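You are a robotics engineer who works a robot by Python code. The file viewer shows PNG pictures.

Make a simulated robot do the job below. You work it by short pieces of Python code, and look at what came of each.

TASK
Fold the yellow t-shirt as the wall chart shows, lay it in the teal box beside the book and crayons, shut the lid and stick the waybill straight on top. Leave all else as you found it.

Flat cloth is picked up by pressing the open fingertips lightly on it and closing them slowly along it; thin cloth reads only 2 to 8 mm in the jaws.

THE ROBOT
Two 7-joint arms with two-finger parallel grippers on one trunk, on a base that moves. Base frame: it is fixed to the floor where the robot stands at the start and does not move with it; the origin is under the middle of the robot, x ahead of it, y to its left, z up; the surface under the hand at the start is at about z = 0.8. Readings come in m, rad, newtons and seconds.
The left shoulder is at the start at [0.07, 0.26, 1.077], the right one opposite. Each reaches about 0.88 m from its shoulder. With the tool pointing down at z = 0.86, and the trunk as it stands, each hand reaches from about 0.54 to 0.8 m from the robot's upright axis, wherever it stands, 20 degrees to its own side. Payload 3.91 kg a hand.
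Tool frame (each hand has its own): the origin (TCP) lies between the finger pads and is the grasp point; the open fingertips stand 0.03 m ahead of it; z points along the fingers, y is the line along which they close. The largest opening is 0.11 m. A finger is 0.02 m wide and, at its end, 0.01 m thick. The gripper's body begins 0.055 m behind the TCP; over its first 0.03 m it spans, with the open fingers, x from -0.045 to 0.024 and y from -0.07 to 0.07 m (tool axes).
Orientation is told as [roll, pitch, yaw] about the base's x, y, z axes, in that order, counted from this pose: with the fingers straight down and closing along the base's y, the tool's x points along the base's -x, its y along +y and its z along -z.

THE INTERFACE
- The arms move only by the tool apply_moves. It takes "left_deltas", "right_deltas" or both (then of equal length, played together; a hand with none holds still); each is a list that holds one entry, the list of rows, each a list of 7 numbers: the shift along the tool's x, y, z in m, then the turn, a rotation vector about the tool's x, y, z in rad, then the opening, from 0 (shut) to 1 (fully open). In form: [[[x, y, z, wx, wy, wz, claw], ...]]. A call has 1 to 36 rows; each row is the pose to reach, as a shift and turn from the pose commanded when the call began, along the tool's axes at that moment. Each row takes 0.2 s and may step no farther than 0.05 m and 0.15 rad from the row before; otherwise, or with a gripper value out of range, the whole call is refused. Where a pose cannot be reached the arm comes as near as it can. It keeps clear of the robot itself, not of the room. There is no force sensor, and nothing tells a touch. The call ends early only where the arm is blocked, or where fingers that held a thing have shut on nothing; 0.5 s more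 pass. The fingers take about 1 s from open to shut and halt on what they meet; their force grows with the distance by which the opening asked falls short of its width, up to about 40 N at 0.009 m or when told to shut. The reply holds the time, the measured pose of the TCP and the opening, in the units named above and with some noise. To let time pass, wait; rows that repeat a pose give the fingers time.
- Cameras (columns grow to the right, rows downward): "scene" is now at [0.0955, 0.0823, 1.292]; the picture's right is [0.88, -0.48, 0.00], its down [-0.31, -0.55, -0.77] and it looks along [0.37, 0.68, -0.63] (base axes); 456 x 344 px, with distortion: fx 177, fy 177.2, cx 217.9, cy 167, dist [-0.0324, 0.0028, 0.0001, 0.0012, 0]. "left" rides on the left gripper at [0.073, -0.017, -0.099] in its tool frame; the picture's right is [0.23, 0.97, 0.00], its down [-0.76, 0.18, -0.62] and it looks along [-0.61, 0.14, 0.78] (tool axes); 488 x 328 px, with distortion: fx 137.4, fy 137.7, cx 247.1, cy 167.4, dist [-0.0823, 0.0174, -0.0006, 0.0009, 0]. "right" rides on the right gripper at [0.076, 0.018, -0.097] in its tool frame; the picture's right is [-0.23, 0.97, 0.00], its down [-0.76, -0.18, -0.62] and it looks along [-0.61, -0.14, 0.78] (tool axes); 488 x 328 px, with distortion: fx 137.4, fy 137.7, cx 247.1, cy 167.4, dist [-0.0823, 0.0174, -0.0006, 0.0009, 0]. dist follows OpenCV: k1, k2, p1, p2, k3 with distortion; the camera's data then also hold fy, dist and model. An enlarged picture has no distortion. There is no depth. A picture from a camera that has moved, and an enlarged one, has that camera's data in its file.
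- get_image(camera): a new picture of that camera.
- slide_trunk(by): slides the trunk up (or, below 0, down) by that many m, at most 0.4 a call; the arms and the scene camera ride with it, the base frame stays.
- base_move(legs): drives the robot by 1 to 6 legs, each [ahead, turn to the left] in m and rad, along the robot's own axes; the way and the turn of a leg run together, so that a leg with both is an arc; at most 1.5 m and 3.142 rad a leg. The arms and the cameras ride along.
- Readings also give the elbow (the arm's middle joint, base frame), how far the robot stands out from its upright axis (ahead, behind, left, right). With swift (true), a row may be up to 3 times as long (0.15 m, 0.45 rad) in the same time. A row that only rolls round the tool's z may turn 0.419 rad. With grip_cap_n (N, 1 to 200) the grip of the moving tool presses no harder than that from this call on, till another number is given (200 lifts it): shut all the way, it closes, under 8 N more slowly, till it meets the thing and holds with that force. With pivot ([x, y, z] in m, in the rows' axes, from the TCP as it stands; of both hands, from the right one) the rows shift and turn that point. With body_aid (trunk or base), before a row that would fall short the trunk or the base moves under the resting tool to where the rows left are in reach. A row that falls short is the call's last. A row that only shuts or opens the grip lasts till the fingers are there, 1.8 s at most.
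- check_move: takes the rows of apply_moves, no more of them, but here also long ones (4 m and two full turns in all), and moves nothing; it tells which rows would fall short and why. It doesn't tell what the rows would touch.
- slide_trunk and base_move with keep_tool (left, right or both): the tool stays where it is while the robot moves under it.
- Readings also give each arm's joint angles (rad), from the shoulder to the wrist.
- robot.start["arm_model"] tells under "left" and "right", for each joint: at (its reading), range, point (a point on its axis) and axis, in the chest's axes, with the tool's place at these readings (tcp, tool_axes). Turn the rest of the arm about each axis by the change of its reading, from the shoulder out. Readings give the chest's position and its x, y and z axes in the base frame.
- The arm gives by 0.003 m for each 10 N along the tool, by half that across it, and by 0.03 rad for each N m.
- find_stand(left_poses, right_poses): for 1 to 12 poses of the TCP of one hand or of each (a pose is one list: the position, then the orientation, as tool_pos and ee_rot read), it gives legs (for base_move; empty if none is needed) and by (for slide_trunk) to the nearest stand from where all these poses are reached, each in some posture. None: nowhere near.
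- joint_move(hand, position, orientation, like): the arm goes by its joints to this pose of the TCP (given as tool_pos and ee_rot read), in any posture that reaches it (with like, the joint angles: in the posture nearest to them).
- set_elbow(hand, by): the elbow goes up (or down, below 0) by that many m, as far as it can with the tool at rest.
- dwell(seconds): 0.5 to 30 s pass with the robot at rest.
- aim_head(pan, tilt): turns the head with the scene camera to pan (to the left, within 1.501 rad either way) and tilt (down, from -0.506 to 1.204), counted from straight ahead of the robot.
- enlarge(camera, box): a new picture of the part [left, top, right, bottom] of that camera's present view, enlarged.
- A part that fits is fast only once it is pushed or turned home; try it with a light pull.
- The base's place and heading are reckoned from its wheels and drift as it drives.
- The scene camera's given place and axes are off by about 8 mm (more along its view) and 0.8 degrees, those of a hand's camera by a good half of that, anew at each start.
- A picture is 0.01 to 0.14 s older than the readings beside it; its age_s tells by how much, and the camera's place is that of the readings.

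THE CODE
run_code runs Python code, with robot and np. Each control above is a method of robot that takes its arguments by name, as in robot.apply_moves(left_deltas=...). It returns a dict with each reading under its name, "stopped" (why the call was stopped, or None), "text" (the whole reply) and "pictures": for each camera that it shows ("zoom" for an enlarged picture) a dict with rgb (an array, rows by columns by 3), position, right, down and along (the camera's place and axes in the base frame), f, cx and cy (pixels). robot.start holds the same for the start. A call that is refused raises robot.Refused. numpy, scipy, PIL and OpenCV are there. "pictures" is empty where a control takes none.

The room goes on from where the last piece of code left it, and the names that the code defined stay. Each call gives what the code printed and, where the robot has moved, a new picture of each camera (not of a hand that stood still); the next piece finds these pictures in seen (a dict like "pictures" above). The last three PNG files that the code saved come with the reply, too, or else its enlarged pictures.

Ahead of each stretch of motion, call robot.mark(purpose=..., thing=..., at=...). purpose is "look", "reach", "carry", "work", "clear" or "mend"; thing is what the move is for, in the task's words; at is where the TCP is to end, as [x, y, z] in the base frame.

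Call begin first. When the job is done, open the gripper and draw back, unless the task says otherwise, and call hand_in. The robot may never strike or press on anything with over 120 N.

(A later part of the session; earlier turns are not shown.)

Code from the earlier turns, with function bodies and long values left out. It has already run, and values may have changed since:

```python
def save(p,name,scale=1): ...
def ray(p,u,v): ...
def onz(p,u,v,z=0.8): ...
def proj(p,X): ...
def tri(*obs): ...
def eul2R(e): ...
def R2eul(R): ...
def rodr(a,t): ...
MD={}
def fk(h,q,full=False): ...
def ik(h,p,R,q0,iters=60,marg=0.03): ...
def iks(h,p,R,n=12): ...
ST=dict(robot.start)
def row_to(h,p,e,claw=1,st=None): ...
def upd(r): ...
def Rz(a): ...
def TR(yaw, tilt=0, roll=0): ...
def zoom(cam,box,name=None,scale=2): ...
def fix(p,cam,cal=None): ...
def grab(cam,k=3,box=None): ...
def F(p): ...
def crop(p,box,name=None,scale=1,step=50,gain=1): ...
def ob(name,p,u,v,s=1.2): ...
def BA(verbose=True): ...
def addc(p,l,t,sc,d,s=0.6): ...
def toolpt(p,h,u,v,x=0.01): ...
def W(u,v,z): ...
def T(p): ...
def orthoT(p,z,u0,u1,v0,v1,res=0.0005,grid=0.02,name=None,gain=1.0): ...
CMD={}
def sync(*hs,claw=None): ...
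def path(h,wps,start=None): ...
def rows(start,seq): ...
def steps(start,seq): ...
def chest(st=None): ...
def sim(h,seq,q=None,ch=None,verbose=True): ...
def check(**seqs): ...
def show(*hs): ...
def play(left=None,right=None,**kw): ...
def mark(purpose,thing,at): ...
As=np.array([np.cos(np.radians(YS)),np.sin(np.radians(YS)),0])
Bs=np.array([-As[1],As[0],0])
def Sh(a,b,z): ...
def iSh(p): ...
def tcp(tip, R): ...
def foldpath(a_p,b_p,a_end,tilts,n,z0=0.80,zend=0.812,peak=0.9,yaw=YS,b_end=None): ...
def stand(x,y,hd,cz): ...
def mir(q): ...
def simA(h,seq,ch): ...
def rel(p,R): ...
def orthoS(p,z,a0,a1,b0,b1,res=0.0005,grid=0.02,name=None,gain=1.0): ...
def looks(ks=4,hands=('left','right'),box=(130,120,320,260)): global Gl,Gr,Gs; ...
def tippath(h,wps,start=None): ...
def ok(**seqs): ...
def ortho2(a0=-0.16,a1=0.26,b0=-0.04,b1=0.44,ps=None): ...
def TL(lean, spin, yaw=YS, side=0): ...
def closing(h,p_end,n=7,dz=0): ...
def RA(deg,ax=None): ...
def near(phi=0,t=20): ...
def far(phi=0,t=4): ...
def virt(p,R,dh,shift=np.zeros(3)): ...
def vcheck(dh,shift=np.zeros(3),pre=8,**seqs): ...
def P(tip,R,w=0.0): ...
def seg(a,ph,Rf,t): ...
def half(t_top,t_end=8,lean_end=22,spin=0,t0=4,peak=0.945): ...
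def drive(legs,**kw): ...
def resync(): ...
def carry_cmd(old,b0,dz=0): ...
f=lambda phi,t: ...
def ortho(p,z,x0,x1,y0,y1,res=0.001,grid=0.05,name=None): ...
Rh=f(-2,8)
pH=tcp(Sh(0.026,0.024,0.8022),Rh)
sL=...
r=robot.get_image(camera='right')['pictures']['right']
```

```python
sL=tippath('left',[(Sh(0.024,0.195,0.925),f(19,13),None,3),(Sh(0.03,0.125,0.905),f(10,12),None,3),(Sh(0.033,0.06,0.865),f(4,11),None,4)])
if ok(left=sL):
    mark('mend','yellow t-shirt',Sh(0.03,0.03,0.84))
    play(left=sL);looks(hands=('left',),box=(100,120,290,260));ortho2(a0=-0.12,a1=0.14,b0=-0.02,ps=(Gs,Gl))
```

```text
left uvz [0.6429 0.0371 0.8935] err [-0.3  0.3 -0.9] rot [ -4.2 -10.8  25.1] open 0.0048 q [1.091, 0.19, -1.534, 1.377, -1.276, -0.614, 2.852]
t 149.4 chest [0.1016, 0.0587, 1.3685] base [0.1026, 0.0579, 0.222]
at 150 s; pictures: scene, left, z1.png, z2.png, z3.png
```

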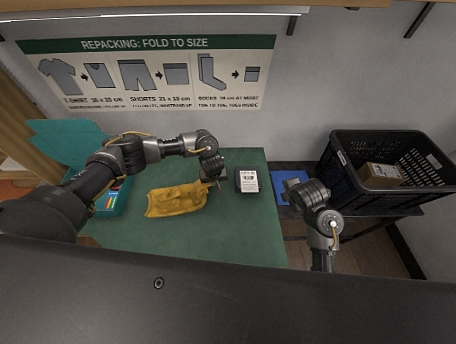

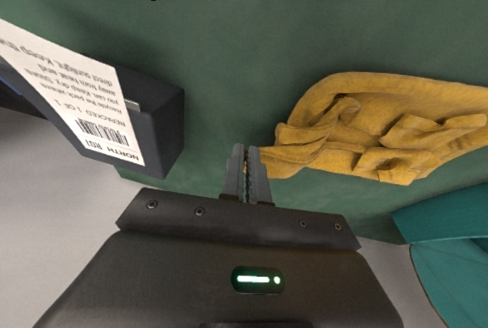

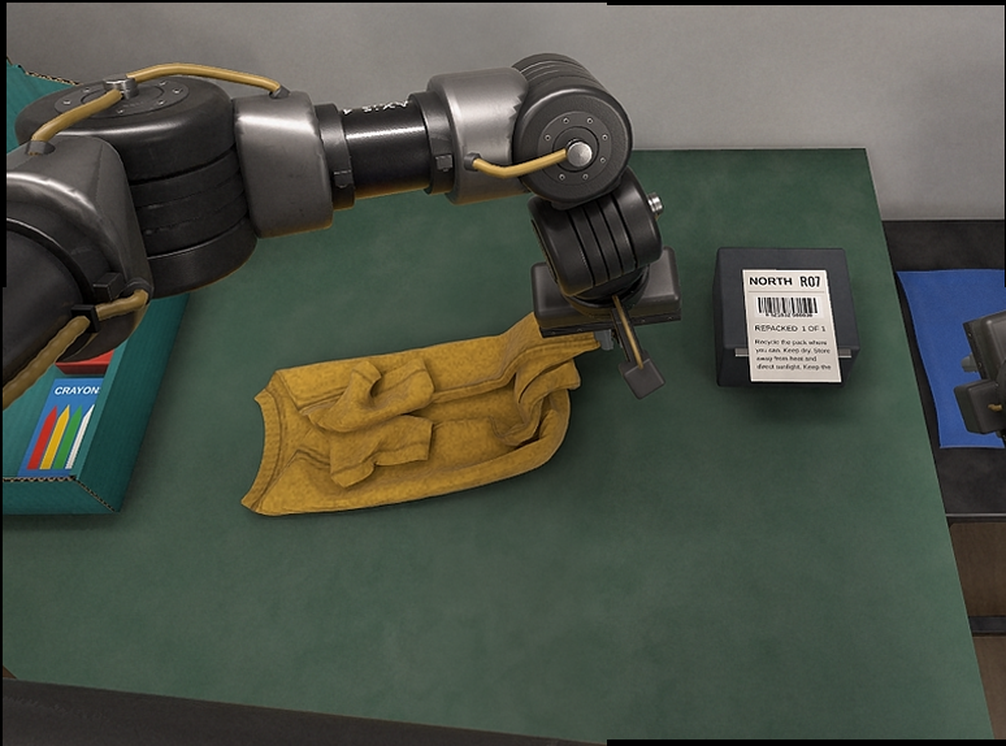

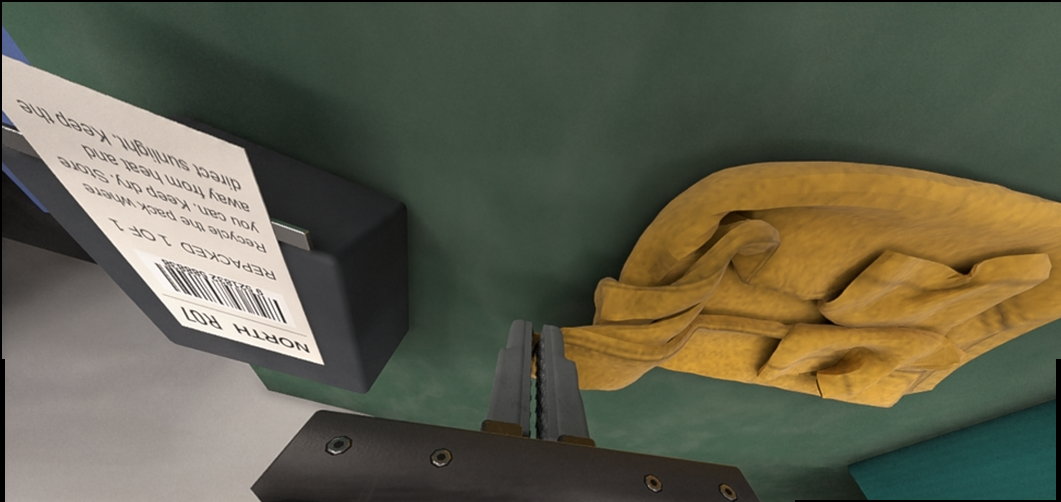

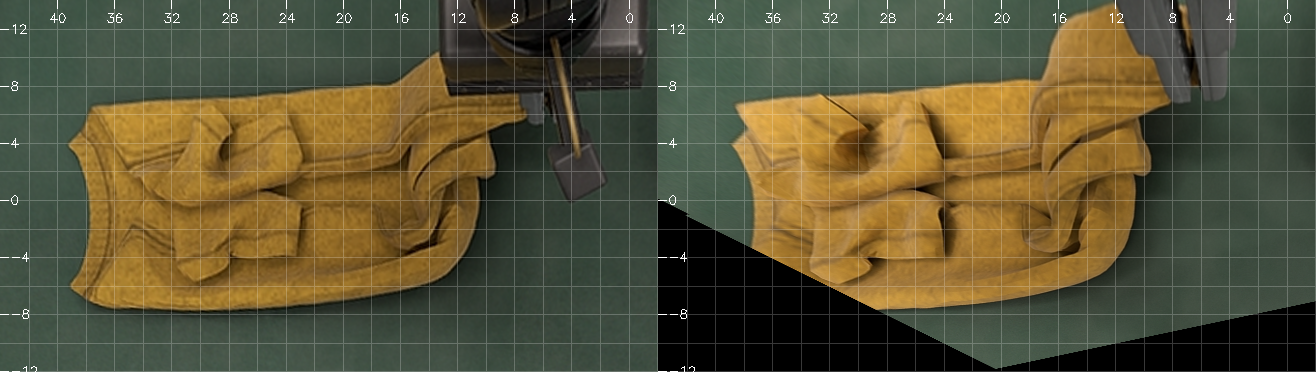

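```python
sL=tippath('left',[(Sh(0.036,0.022,0.832),f(0,10),None,3),(Sh(0.038,0.008,0.815),f(0,8),None,3)])
if ok(left=sL):
    play(left=sL);looks(hands=('left',),box=(100,120,290,260));ortho2(a0=-0.12,a1=0.14,b0=-0.04,ps=(Gs,Gl))
    z=zoom('scene',[165,165,240,220],'z1.png',2.2);z=zoom('left',[220,60,400,200],'z2.png',2.2)
```

```text
left uvz [ 0.6547 -0.0156  0.8436] err [-0.4  0.7 -1.1] rot [ 0.  -7.9 24.3] open 0.0048 q [1.059, -0.061, -1.59, 0.89, -1.169, -0.52, 2.632]
t 153.6 chest [0.1013, 0.0592, 1.3685] base [0.1026, 0.0579, 0.222]
at 154 s; pictures: scene, left, z3.png, z1.png, z2.png
```

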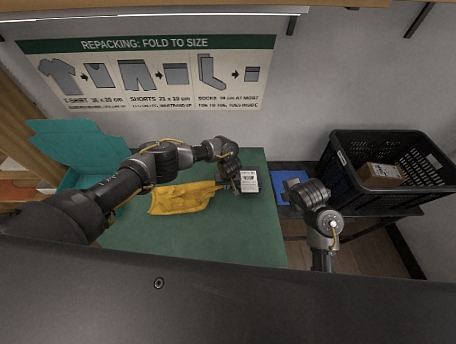

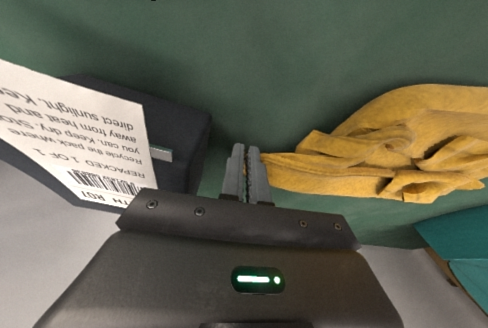

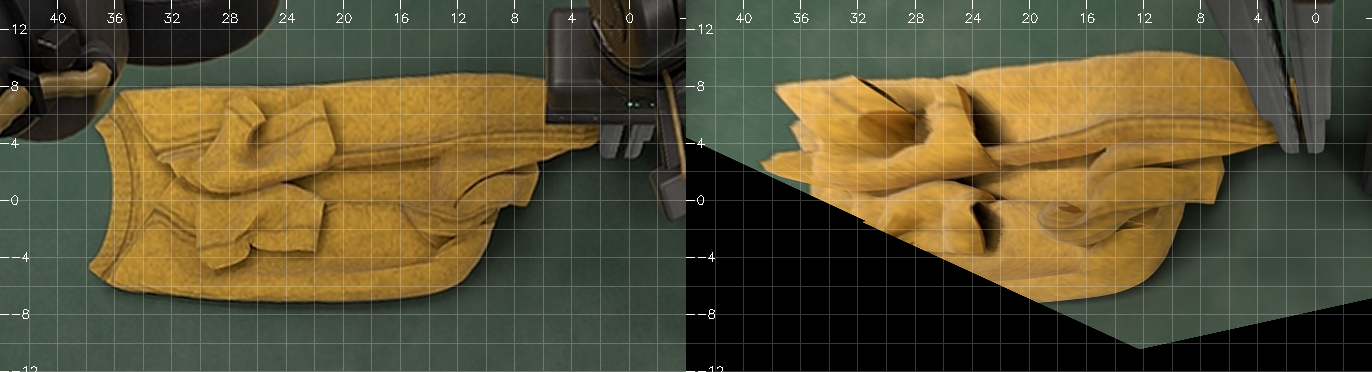

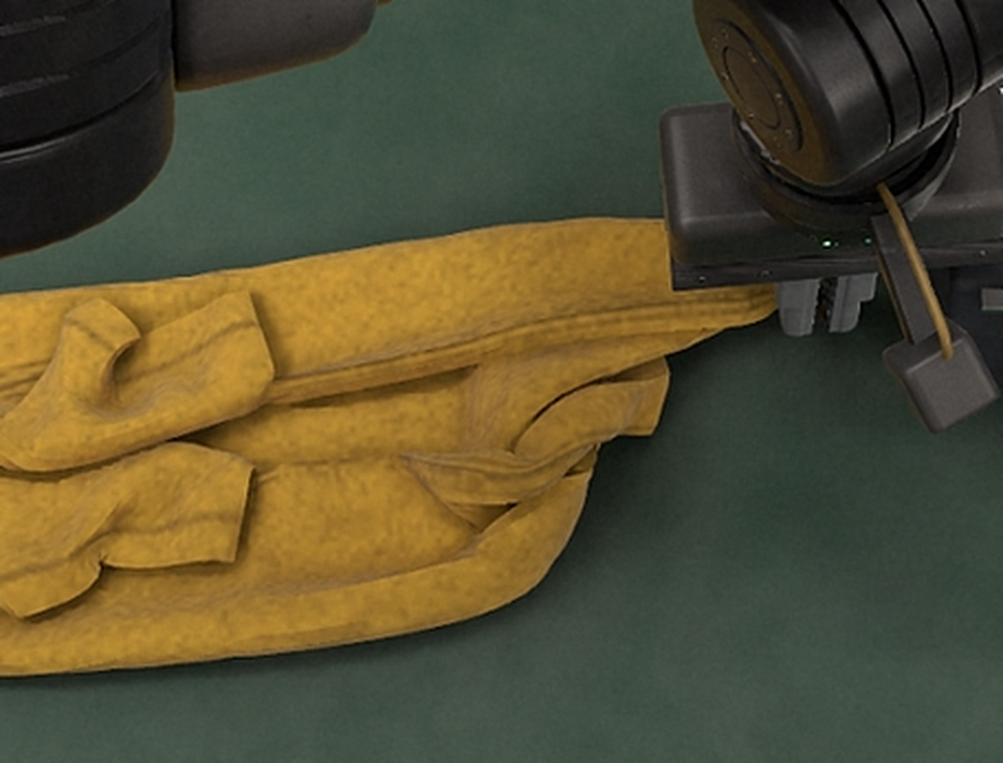

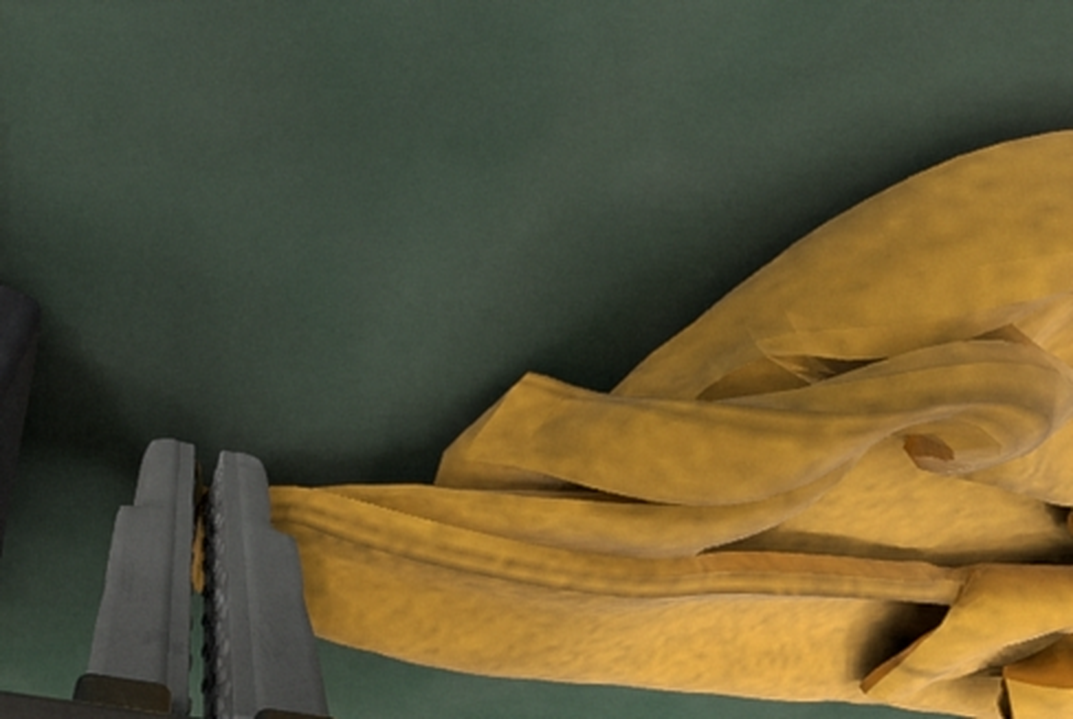

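```python
sL=tippath('left',[(Sh(0.038,0.008,0.816),None,0.024,3),(Sh(0.037,0.006,0.835),None,0.026,2),(Sh(0.025,0.025,0.885),TL(6,-15),0.035,4),(Sh(0.0,0.06,0.88),TL(2,-90),0.045,12)])
print(steps(CMD['left'],sL))
if ok(left=sL):
    mark('mend','yellow t-shirt',sL[-1][0])
    play(left=sL);looks(hands=('left',),box=(100,120,290,260));ortho2(a0=-0.12,a1=0.14,b0=-0.04,ps=(Gs,Gl))
    Zs=zoom('scene',[175,165,245,220],'z1.png',2.2);Zl=zoom('left',[170,20,330,170],'z2.png',2.2);Zs['cam']='scene';Zl['cam']='left'
```

```text
(np.float64(0.017659661185903505), 0.13905912386130875)
left uvz [0.6149 0.0327 0.9095] err [-0.3  0.8 -0.5] rot [  1.9   0.  -66. ] open 0.0444 q [1.361, 0.086, -1.96, 1.422, -1.138, -0.182, 1.545]
t 158.3 chest [0.1014, 0.0591, 1.3673] base [0.1026, 0.0579, 0.222]
at 158 s; pictures: scene, left, z3.png, z1.png, z2.png
```

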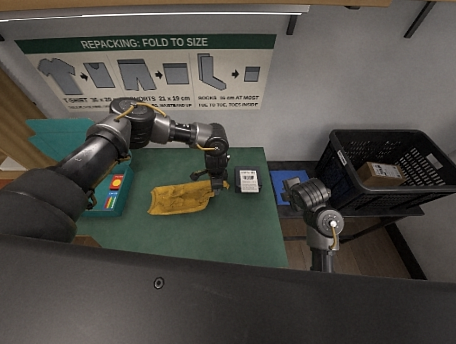

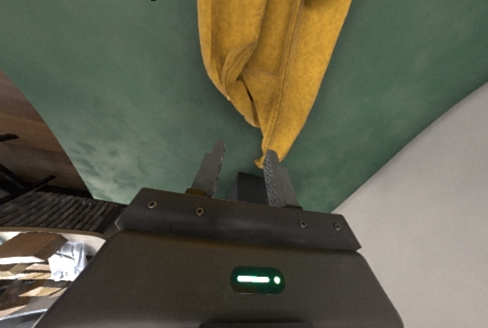

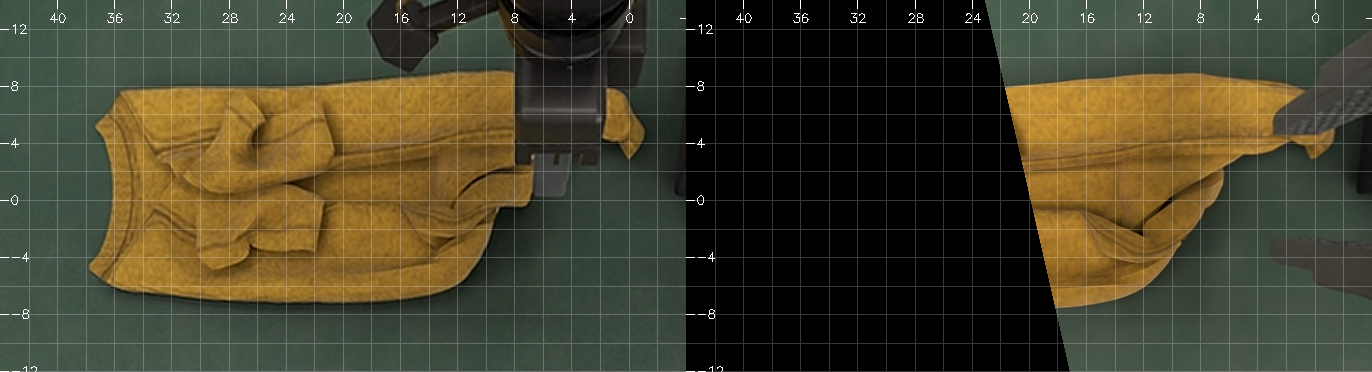

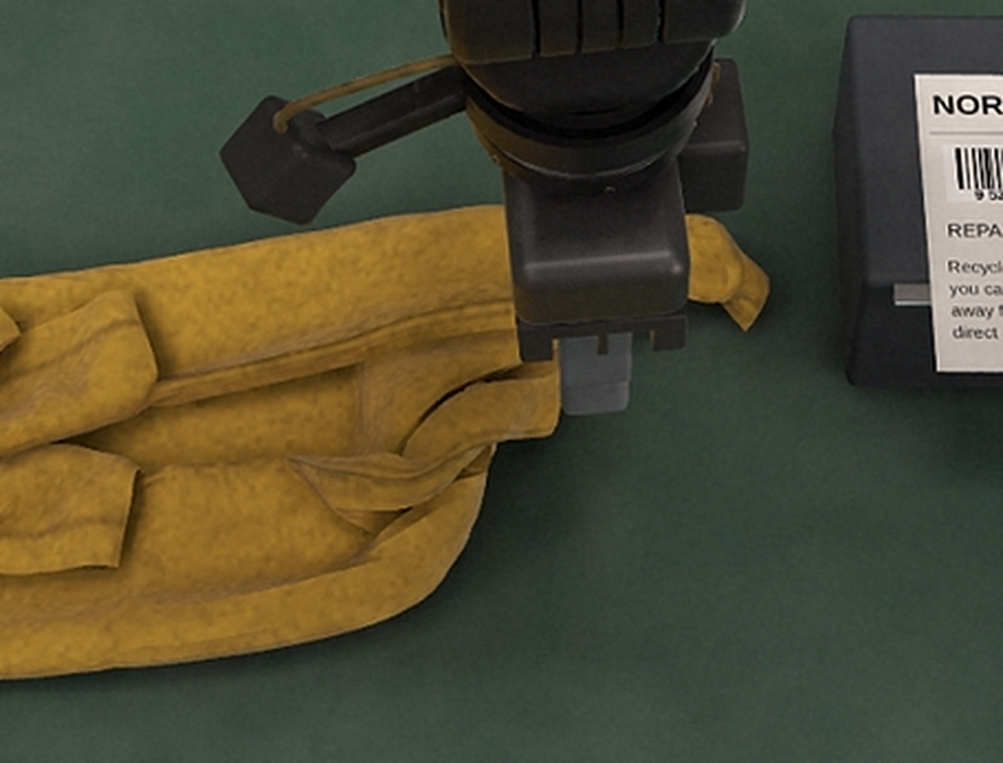

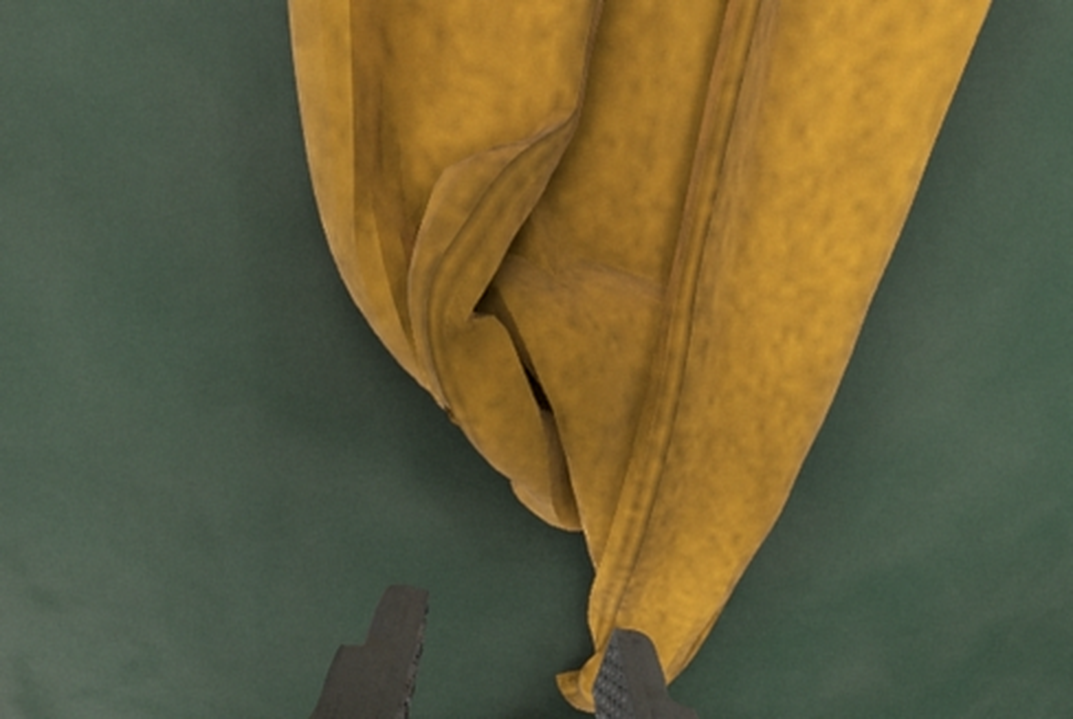

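```python
def zt(*o,sc=2.2):
    X,e=tri(*[(F(p),(u+.5)/sc-.5,(v+.5)/sc-.5) for p,u,v in o]);return iSh(X),np.round(e,4)
print('tip',zt((Zs,553,433),(Zl,512,484)))
print('tab far',zt((Zs,558,372),(Zl,572,529)))
print('seam start',zt((Zs,291,459),(Zl,577,112)))
print('far tip',zt((Zs,747,331),(Zl,556,676)))
print('seam mid',zt((Zs,495,443),(Zl,452,420)))
```

```text
tip (array([-0.003 ,  0.0725,  0.7992]), array([0.002, 0.002]))
tab far (array([0.0178, 0.0668, 0.8076]), array([0.0007, 0.0007]))
seam start (array([-0.0078,  0.1621,  0.8125]), array([0.0023, 0.0023]))
far tip (array([ 0.0306, -0.0011,  0.7981]), array([0.0003, 0.0003]))
seam mid (array([-0.0241,  0.0948,  0.837 ]), array([0.0043, 0.0043]))
at 158 s; pictures: none, as the robot has not moved
```

```python
Rt=TL(3,-90);pT=Sh(0.0,0.076,0.803)-0.03*Rt[:,2]
sL=path('left',[(pT+[0,0,0.03],Rt,0.029,3),(pT+[0,0,0.006],Rt,0.029,2),(pT,Rt,0.029,2)])
if ok(left=sL) and play(left=sL):
    a=grab('left',3,(170,60,330,210));save(a,'z1.png',1.5)
    Zs=zoom('scene',[175,165,245,220],'z2.png',2.2)
```

```text
left uvz [0.6133 0.0484 0.8358] err [0.2 0.7 2.8] rot [  3.2   0.1 -66. ] open 0.0293 q [1.225, 0.08, -2.021, 1.271, -1.012, -0.25, 1.412]
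t 160.1 chest [0.0998, 0.0589, 1.3674] base [0.1026, 0.0579, 0.222]
at 160 s; pictures: scene, left, z1.png, z2.png
```

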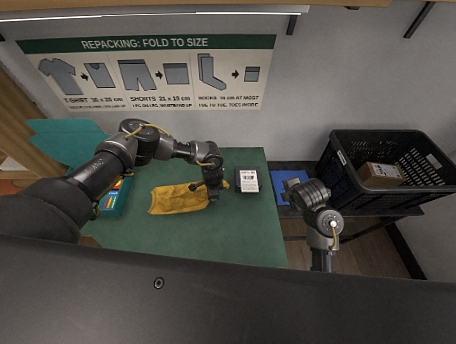

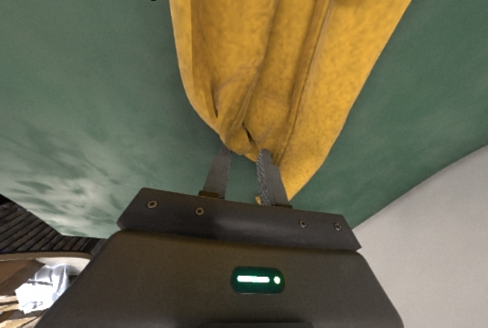

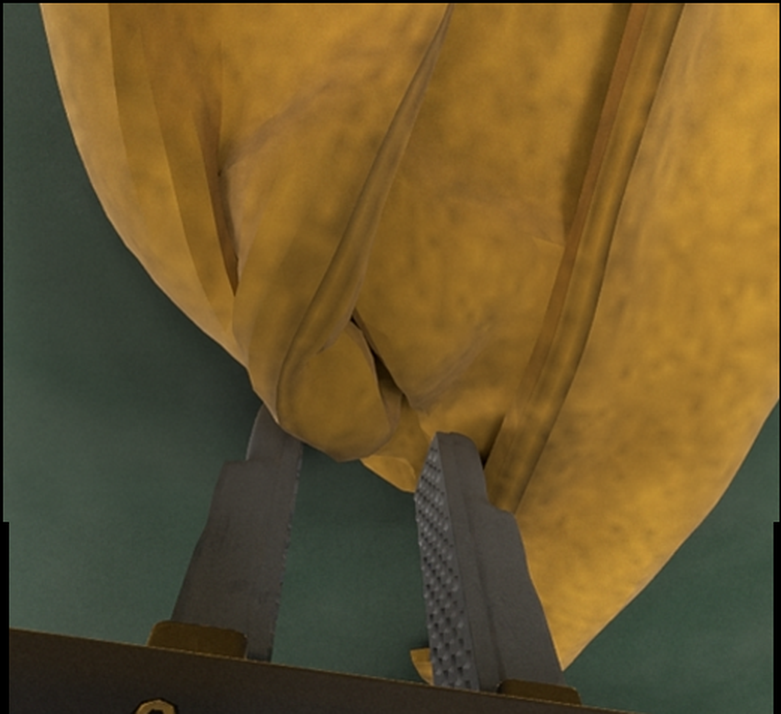

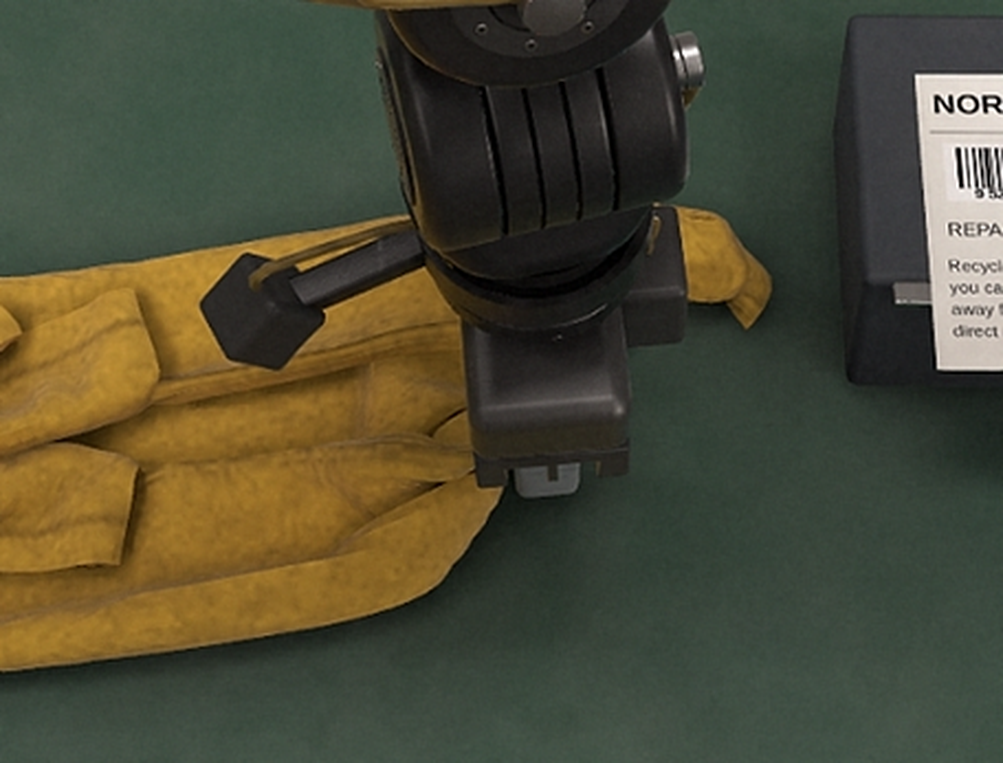

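```python
play(left=closing('left',pT-0.002*As,dz=0.002,n=4))
a=grab('left',3,(170,60,330,210));save(a,'z1.png',1.5)
if ST['left_opening']>0.002:
    sL=tippath('left',[(Sh(-0.008,0.07,0.825),None,None,2),(Sh(-0.035,0.04,0.835),TL(6,-90),None,4)])
    if ok(left=sL):
        play(left=sL);looks(hands=('left',),box=(100,120,290,260))
        Zs=zoom('scene',[175,165,245,220],'z1.png',2.2);a=grab('left',3,(150,0,380,210));save(a,'z2.png',1.3)
```

```text
left uvz [0.612  0.048  0.8364] err [0.9 0.5 1.4] rot [  3.6   0.1 -66. ] open 0.0044 q [1.227, 0.082, -2.019, 1.288, -1.016, -0.267, 1.424]
t 166.8 chest [0.101, 0.0591, 1.3673] base [0.1026, 0.0579, 0.222]
left uvz [0.5795 0.0084 0.8641] err [-0.8  0.1 -0.7] rot [  5.9   0.3 -66. ] open 0.0024 q [1.255, 0.005, -1.998, 1.407, -1.11, -0.346, 1.611]
t 168.5 chest [0.1013, 0.0586, 1.3676] base [0.1026, 0.0579, 0.222]
at 169 s; pictures: scene, left, z1.png, z2.png
```

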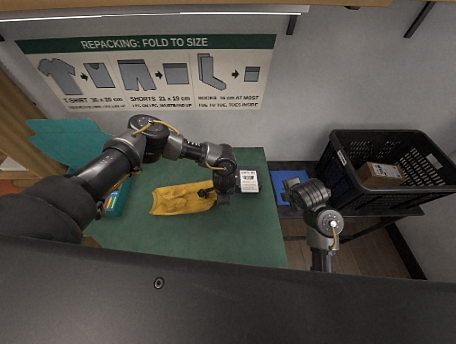

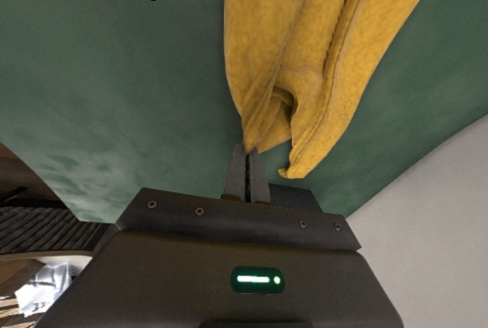

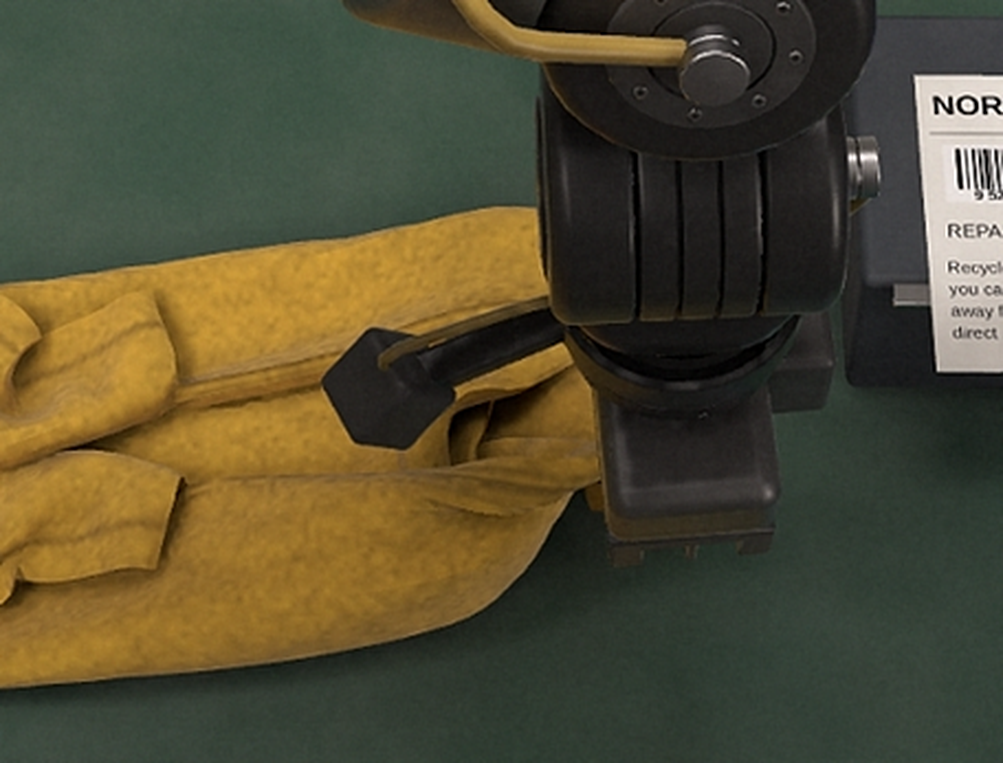

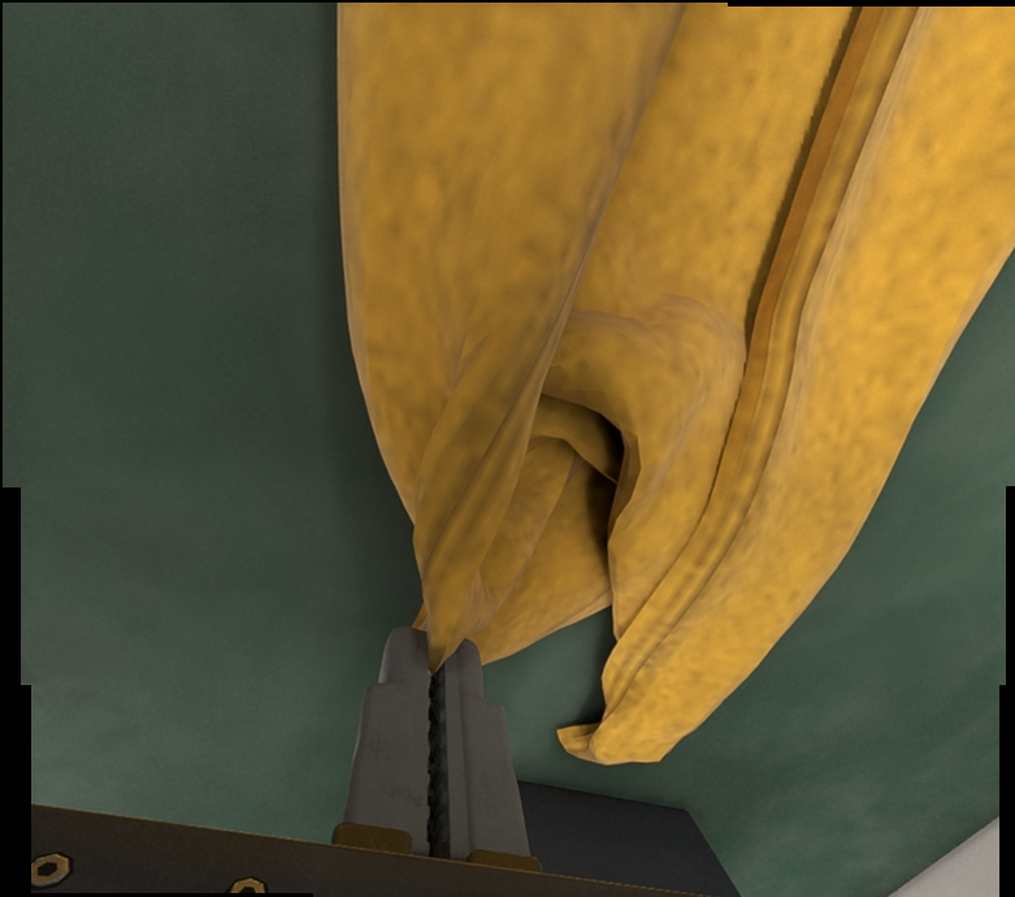

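```python
sL=tippath('left',[(Sh(-0.075,0.035,0.85),TL(10,-90),None,3),(Sh(-0.125,0.025,0.835),TL(14,-90),None,4)])
if ok(left=sL):
    play(left=sL);looks(hands=('left',),box=(100,120,290,260));ortho2(a0=-0.18,a1=0.14,b0=-0.06,ps=(Gs,Gl))
    Zs=zoom('scene',[175,165,245,230],'z1.png',2.2);a=grab('left',3,(150,0,420,210));save(a,'z2.png',1.2)
```

```text
left uvz [ 0.4879 -0.015   0.863 ] err [-0.3  1.2 -1.1] rot [ 13.9  -0.1 -66. ] open 0.0024 q [1.189, -0.131, -2.059, 1.635, -1.272, -0.627, 2.03]
t 170.3 chest [0.1011, 0.0589, 1.3678] base [0.1026, 0.0579, 0.222]
at 171 s; pictures: scene, left, z3.png, z1.png, z2.png
```

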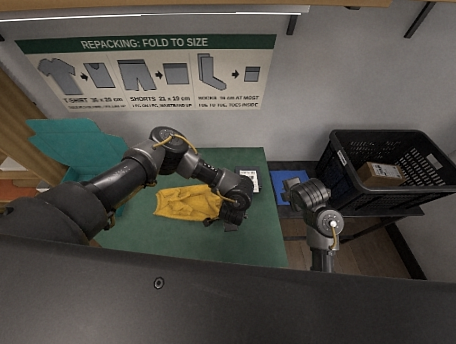

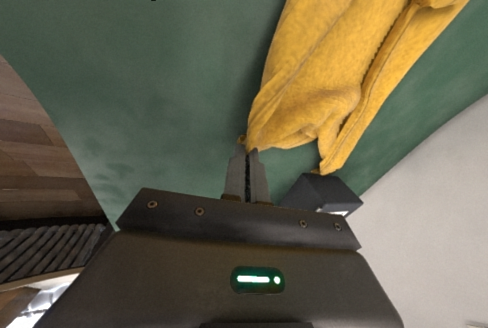

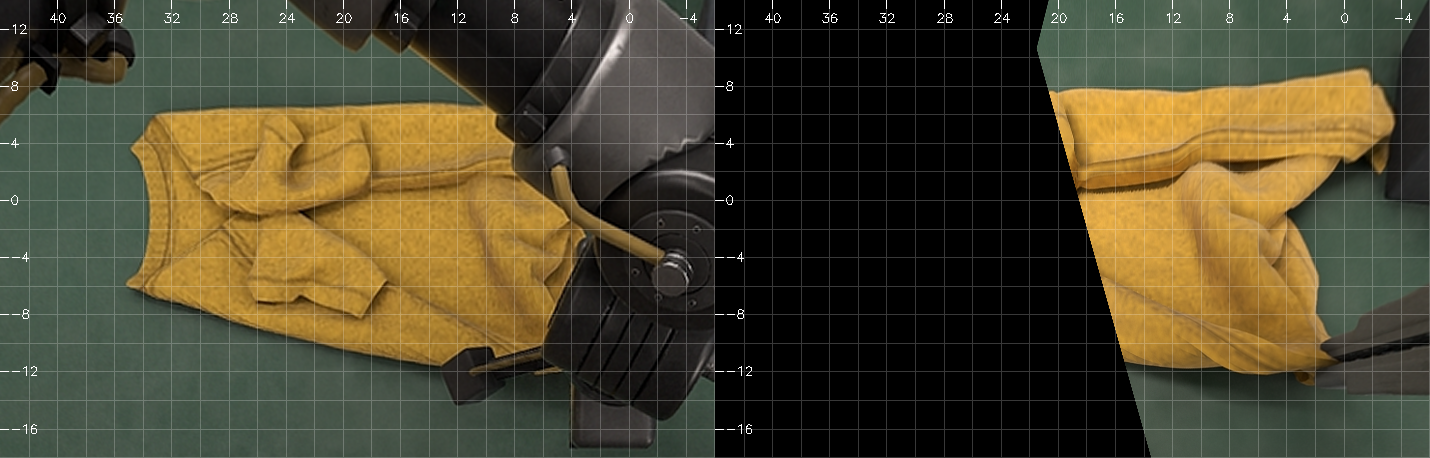

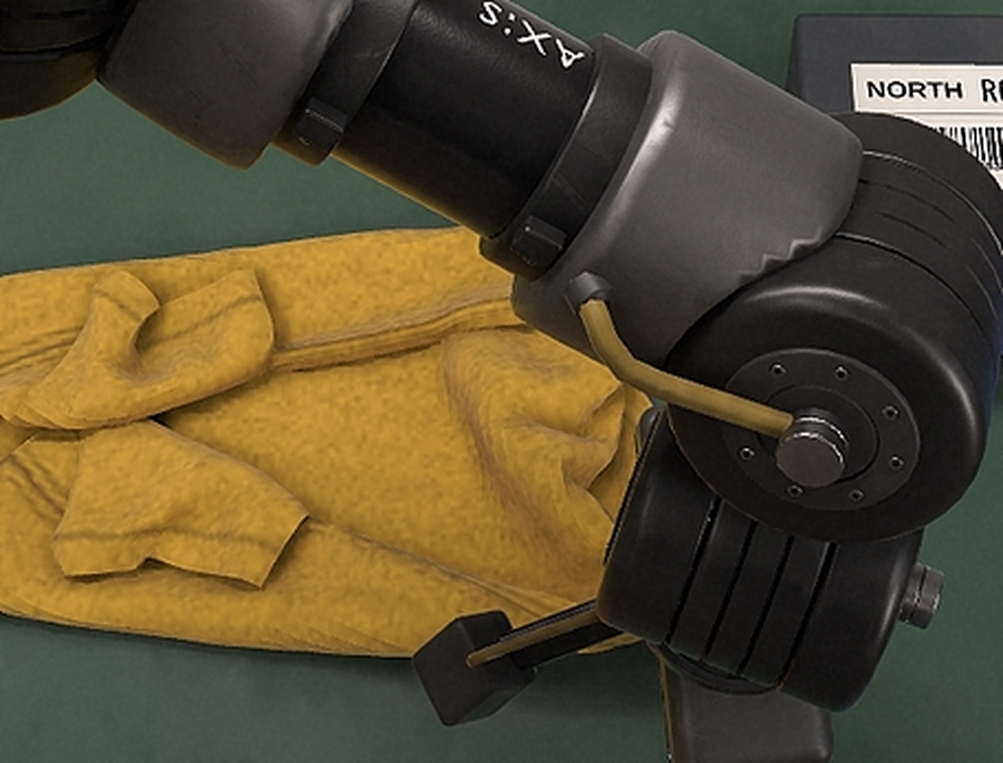

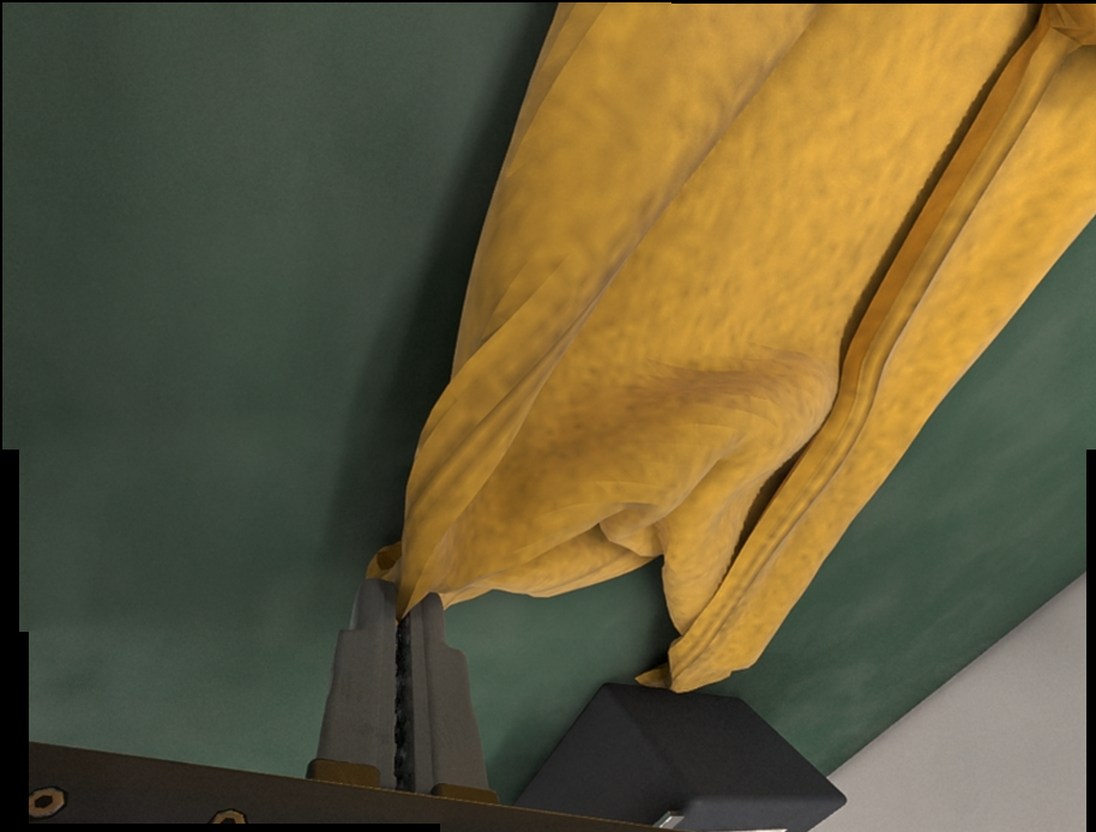

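```python
sL=tippath('left',[(Sh(-0.158,0.045,0.815),TL(6,-90),None,4)])
oL=tippath('left',[(Sh(-0.159,0.045,0.816),None,0.025,3),(Sh(-0.158,0.04,0.84),None,0.03,2),(Sh(-0.14,0.01,0.90),TL(0,-90),0.035,4)],start=sL[-1])
if ok(left=sL+oL):
    play(left=sL+oL);looks(hands=('left',),box=(100,120,290,260));ortho2(a0=-0.2,a1=0.12,b0=-0.06,ps=(Gs,Gl))
    Zs=zoom('scene',[175,165,245,230],'z1.png',2.2);a=grab('left',3,(150,0,420,210));save(a,'z2.png',1.2)
```

```text
left uvz [ 0.481  -0.0312  0.9292] err [-1.   0.7 -0.8] rot [  0.   -0.1 -65.8] open 0.0339 q [1.363, -0.101, -1.974, 1.717, -1.22, -0.26, 2.018]
t 178.6 chest [0.1014, 0.0585, 1.368] base [0.1026, 0.0579, 0.222]
at 179 s; pictures: scene, left, z3.png, z1.png, z2.png
```

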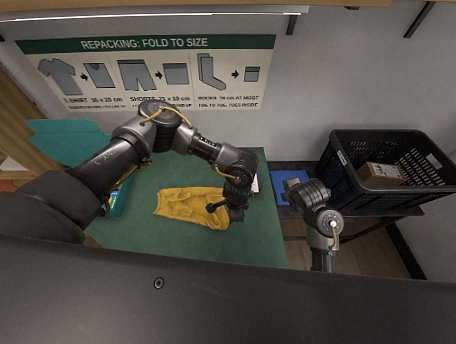

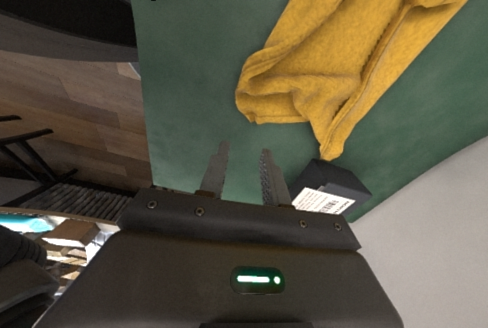

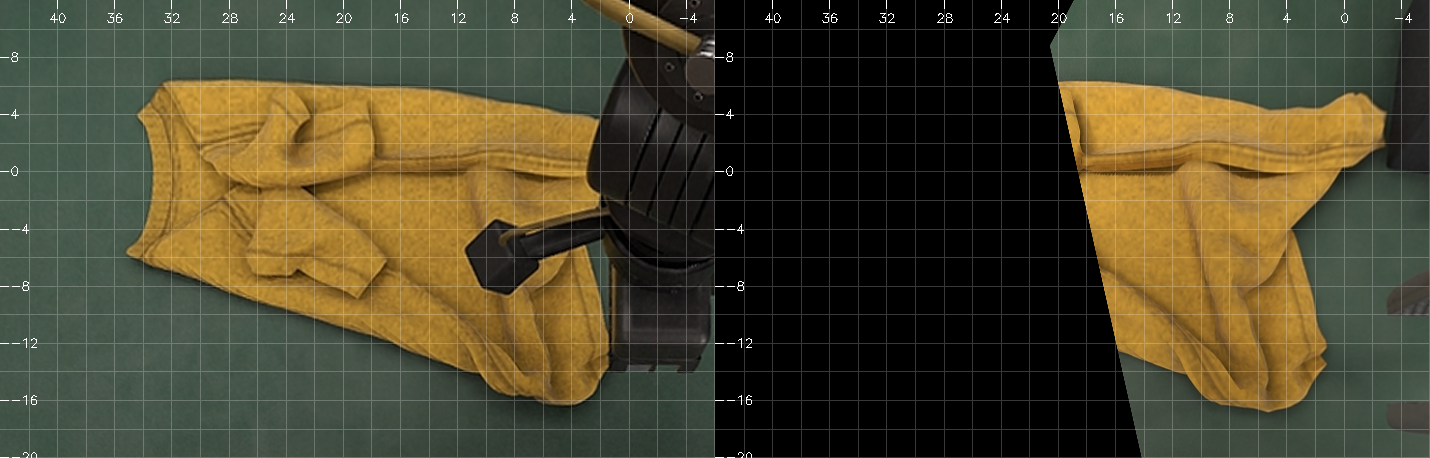

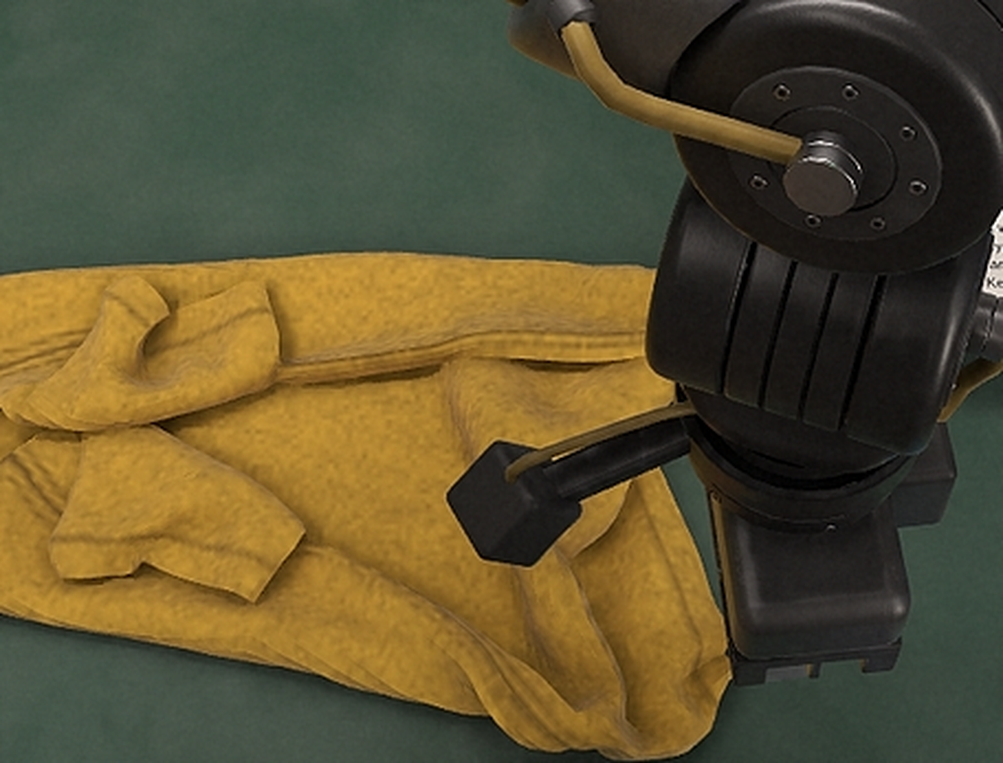

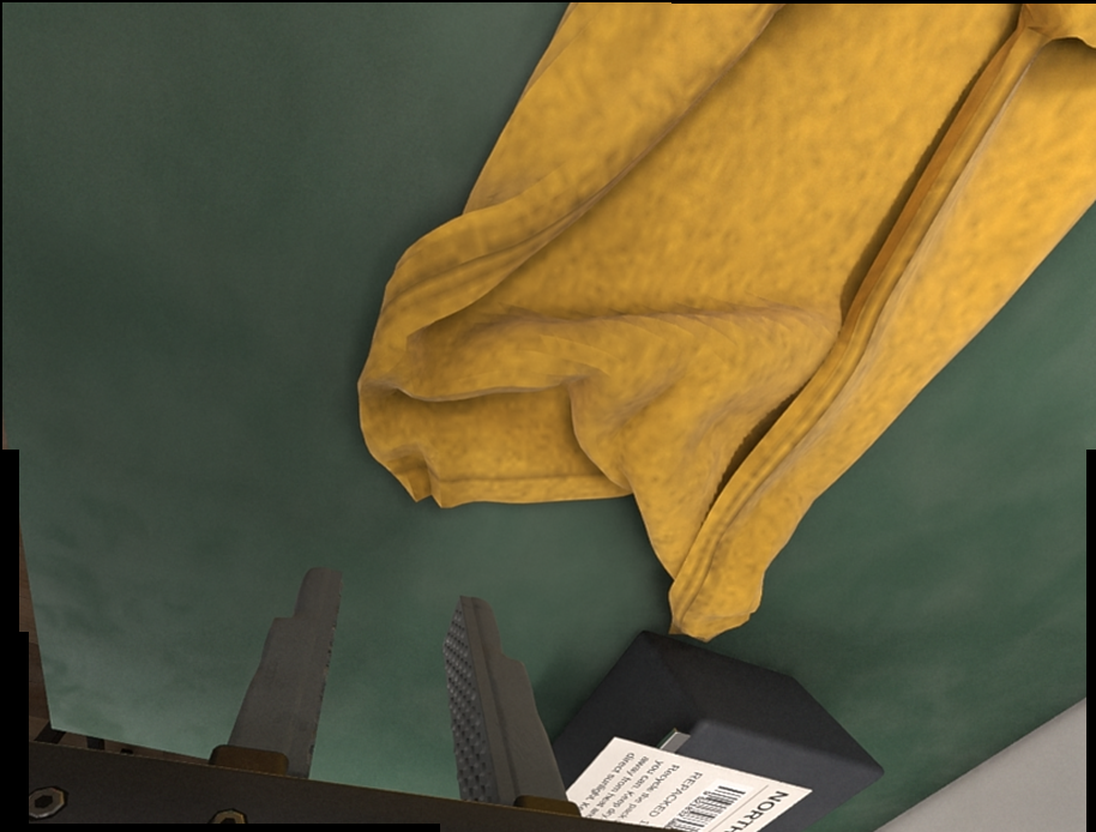

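```python
sL=tippath('left',[(Sh(0.03,0.005,0.875),TL(0,-96),0.036,7)])
Rr=TL(4,84);pr=Sh(-0.14,0.022,0.885)-0.03*Rr[:,2]
c0,Rc0=chest()
qs=[ik('right',Rc0.T@(pr-c0),Rc0.T@Rr,np.array(s0)) for s0 in([1.3,0.05,-1.95,1.5,-1.15,-0.25,1.8],[1.4,0.1,-2.1,1.7,-1.0,-0.2,1.6],[1.2,0.2,-1.8,1.8,-1.3,-0.4,2.0])]
print([(np.round(q,2),k) for q,k in qs])
qR=qs[0][0];q0=np.array(ST['right_joint angles'])
for t in np.linspace(0,1,6):
    p,R,P_,A_=fk('right',q0+(qR-q0)*t,True);print(T(Rc0@(p+0.03*R[:,2])+c0),T(Rc0@P_[5]+c0),T(Rc0@P_[3]+c0))
print(ok(left=sL))
```

```text
[(array([ 1.33, -0.06, -2.01,  1.79, -1.21, -0.39,  1.74]), True), (array([ 1.4 , -0.09, -2.11,  1.81, -1.11, -0.35,  1.78]), True), (array([ 1.24, -0.02, -1.88,  1.77, -1.34, -0.45,  1.7 ]), True)]
[ 0.5598 -0.2496  0.9287] [ 0.4587 -0.2308  1.1232] [ 0.1871 -0.2438  0.9893]
[ 0.6496 -0.0503  1.0398] [ 0.4917 -0.1083  1.1815] [ 0.2845 -0.2379  1.0102]
[0.6073 0.1274 1.1045] [ 0.4715 -0.0087  1.2115] [ 0.3691 -0.2327  1.053 ]
[0.5061 0.2098 1.0664] [0.4361 0.0451 1.1943] [ 0.4378 -0.2294  1.1125]
[0.4477 0.1555 0.9587] [0.4269 0.0403 1.145 ] [ 0.4893 -0.2289  1.1844]
[ 0.4808 -0.0199  0.885 ] [ 0.4655 -0.0216  1.1045] [ 0.5228 -0.2315  1.2662]
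True
at 179 s; pictures: scene
```

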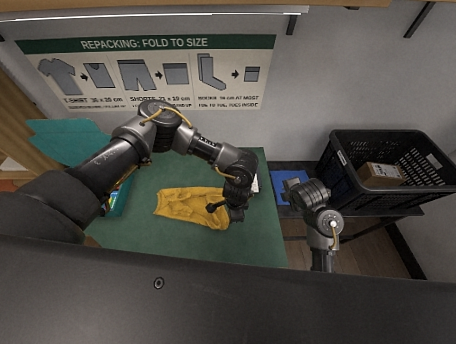

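```python
def swivel(h,q,p,R,dz,n=40):
    q=q.copy();z0=fk(h,q,True)[2][3][2]
    for i in range(200):
        pp,RR,P_,A_=fk(h,q,True)
        if (P_[3][2]-z0-dz)*np.sign(dz)>0:return q,True
        J=np.vstack([np.cross(A_,pp-P_).T,A_.T]);nv=np.linalg.svd(J)[2][-1]
        g=np.array([np.cross(A_[k],P_[3]-P_[k])[2] if k<3 else 0 for k in range(7)])@nv
        q2,k=ik(h,p,R,np.clip(q+0.04*nv*np.sign(g*dz),MD[h]['rng'][:,0]+.03,MD[h]['rng'][:,1]-.03))
        if not k or np.abs(q2-q).max()<0.004:return q,False
        q=q2
    return q,False
for side,lean in((20,20),(30,20),(30,30)):
    Rm=TL(lean,84,side=side)
    s1=tippath('right',[(W(0.51,-0.10,0.90),Rm,0.034,7)])
    bad,q=sim('right',s1);p,R,_=s1[-1]
    print('elbow',fk('right',q,True)[2][3][2]+c0[2])
    q2,k=swivel('right',q,Rc0.T@(p-c0),Rc0.T@R,0.16);print(k,np.round(q2,2),fk('right',q2,True)[2][3][2]+c0[2])
    s2=tippath('right',[(Sh(-0.14,0.022,0.86),Rr,0.034,6),(Sh(-0.14,0.022,0.80),Rr,0.034,3)],start=s1[-1]);sim('right',s2,q=q2)
```

```text
right own model: short rows [] end [-0.06 -0.17 -0.34  2.07  0.81 -1.76 -2.21]
elbow 0.9956755733518337
False [-0.06 -0.17 -0.34  2.07  0.81 -1.76 -2.21] 0.9956755733518337
right own model: short rows [] end [ 0.16 -0.02 -0.96  1.62  0.59 -1.7  -1.3 ]
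right own model: short rows [] end [ 0.02 -0.17 -0.28  1.99  1.23 -1.94 -2.65]
elbow 0.9972315836479877
False [ 0.02 -0.17 -0.28  1.99  1.23 -1.94 -2.65] 0.9972315836479877
right own model: short rows [] end [ 0.21 -0.03 -1.05  1.59  0.89 -1.72 -1.5 ]
right own model: short rows [5, 6] end [-0.01 -0.17 -0.29  2.06  1.44 -1.9  -2.91]
elbow 0.9963242177360772
False [-0.01 -0.17 -0.29  2.06  1.44 -1.9  -2.91] 0.9963242177360772
right own model: short rows [] end [ 0.23 -0.03 -1.1   1.56  1.02 -1.73 -1.59]
at 179 s; pictures: none, as the robot has not moved
```

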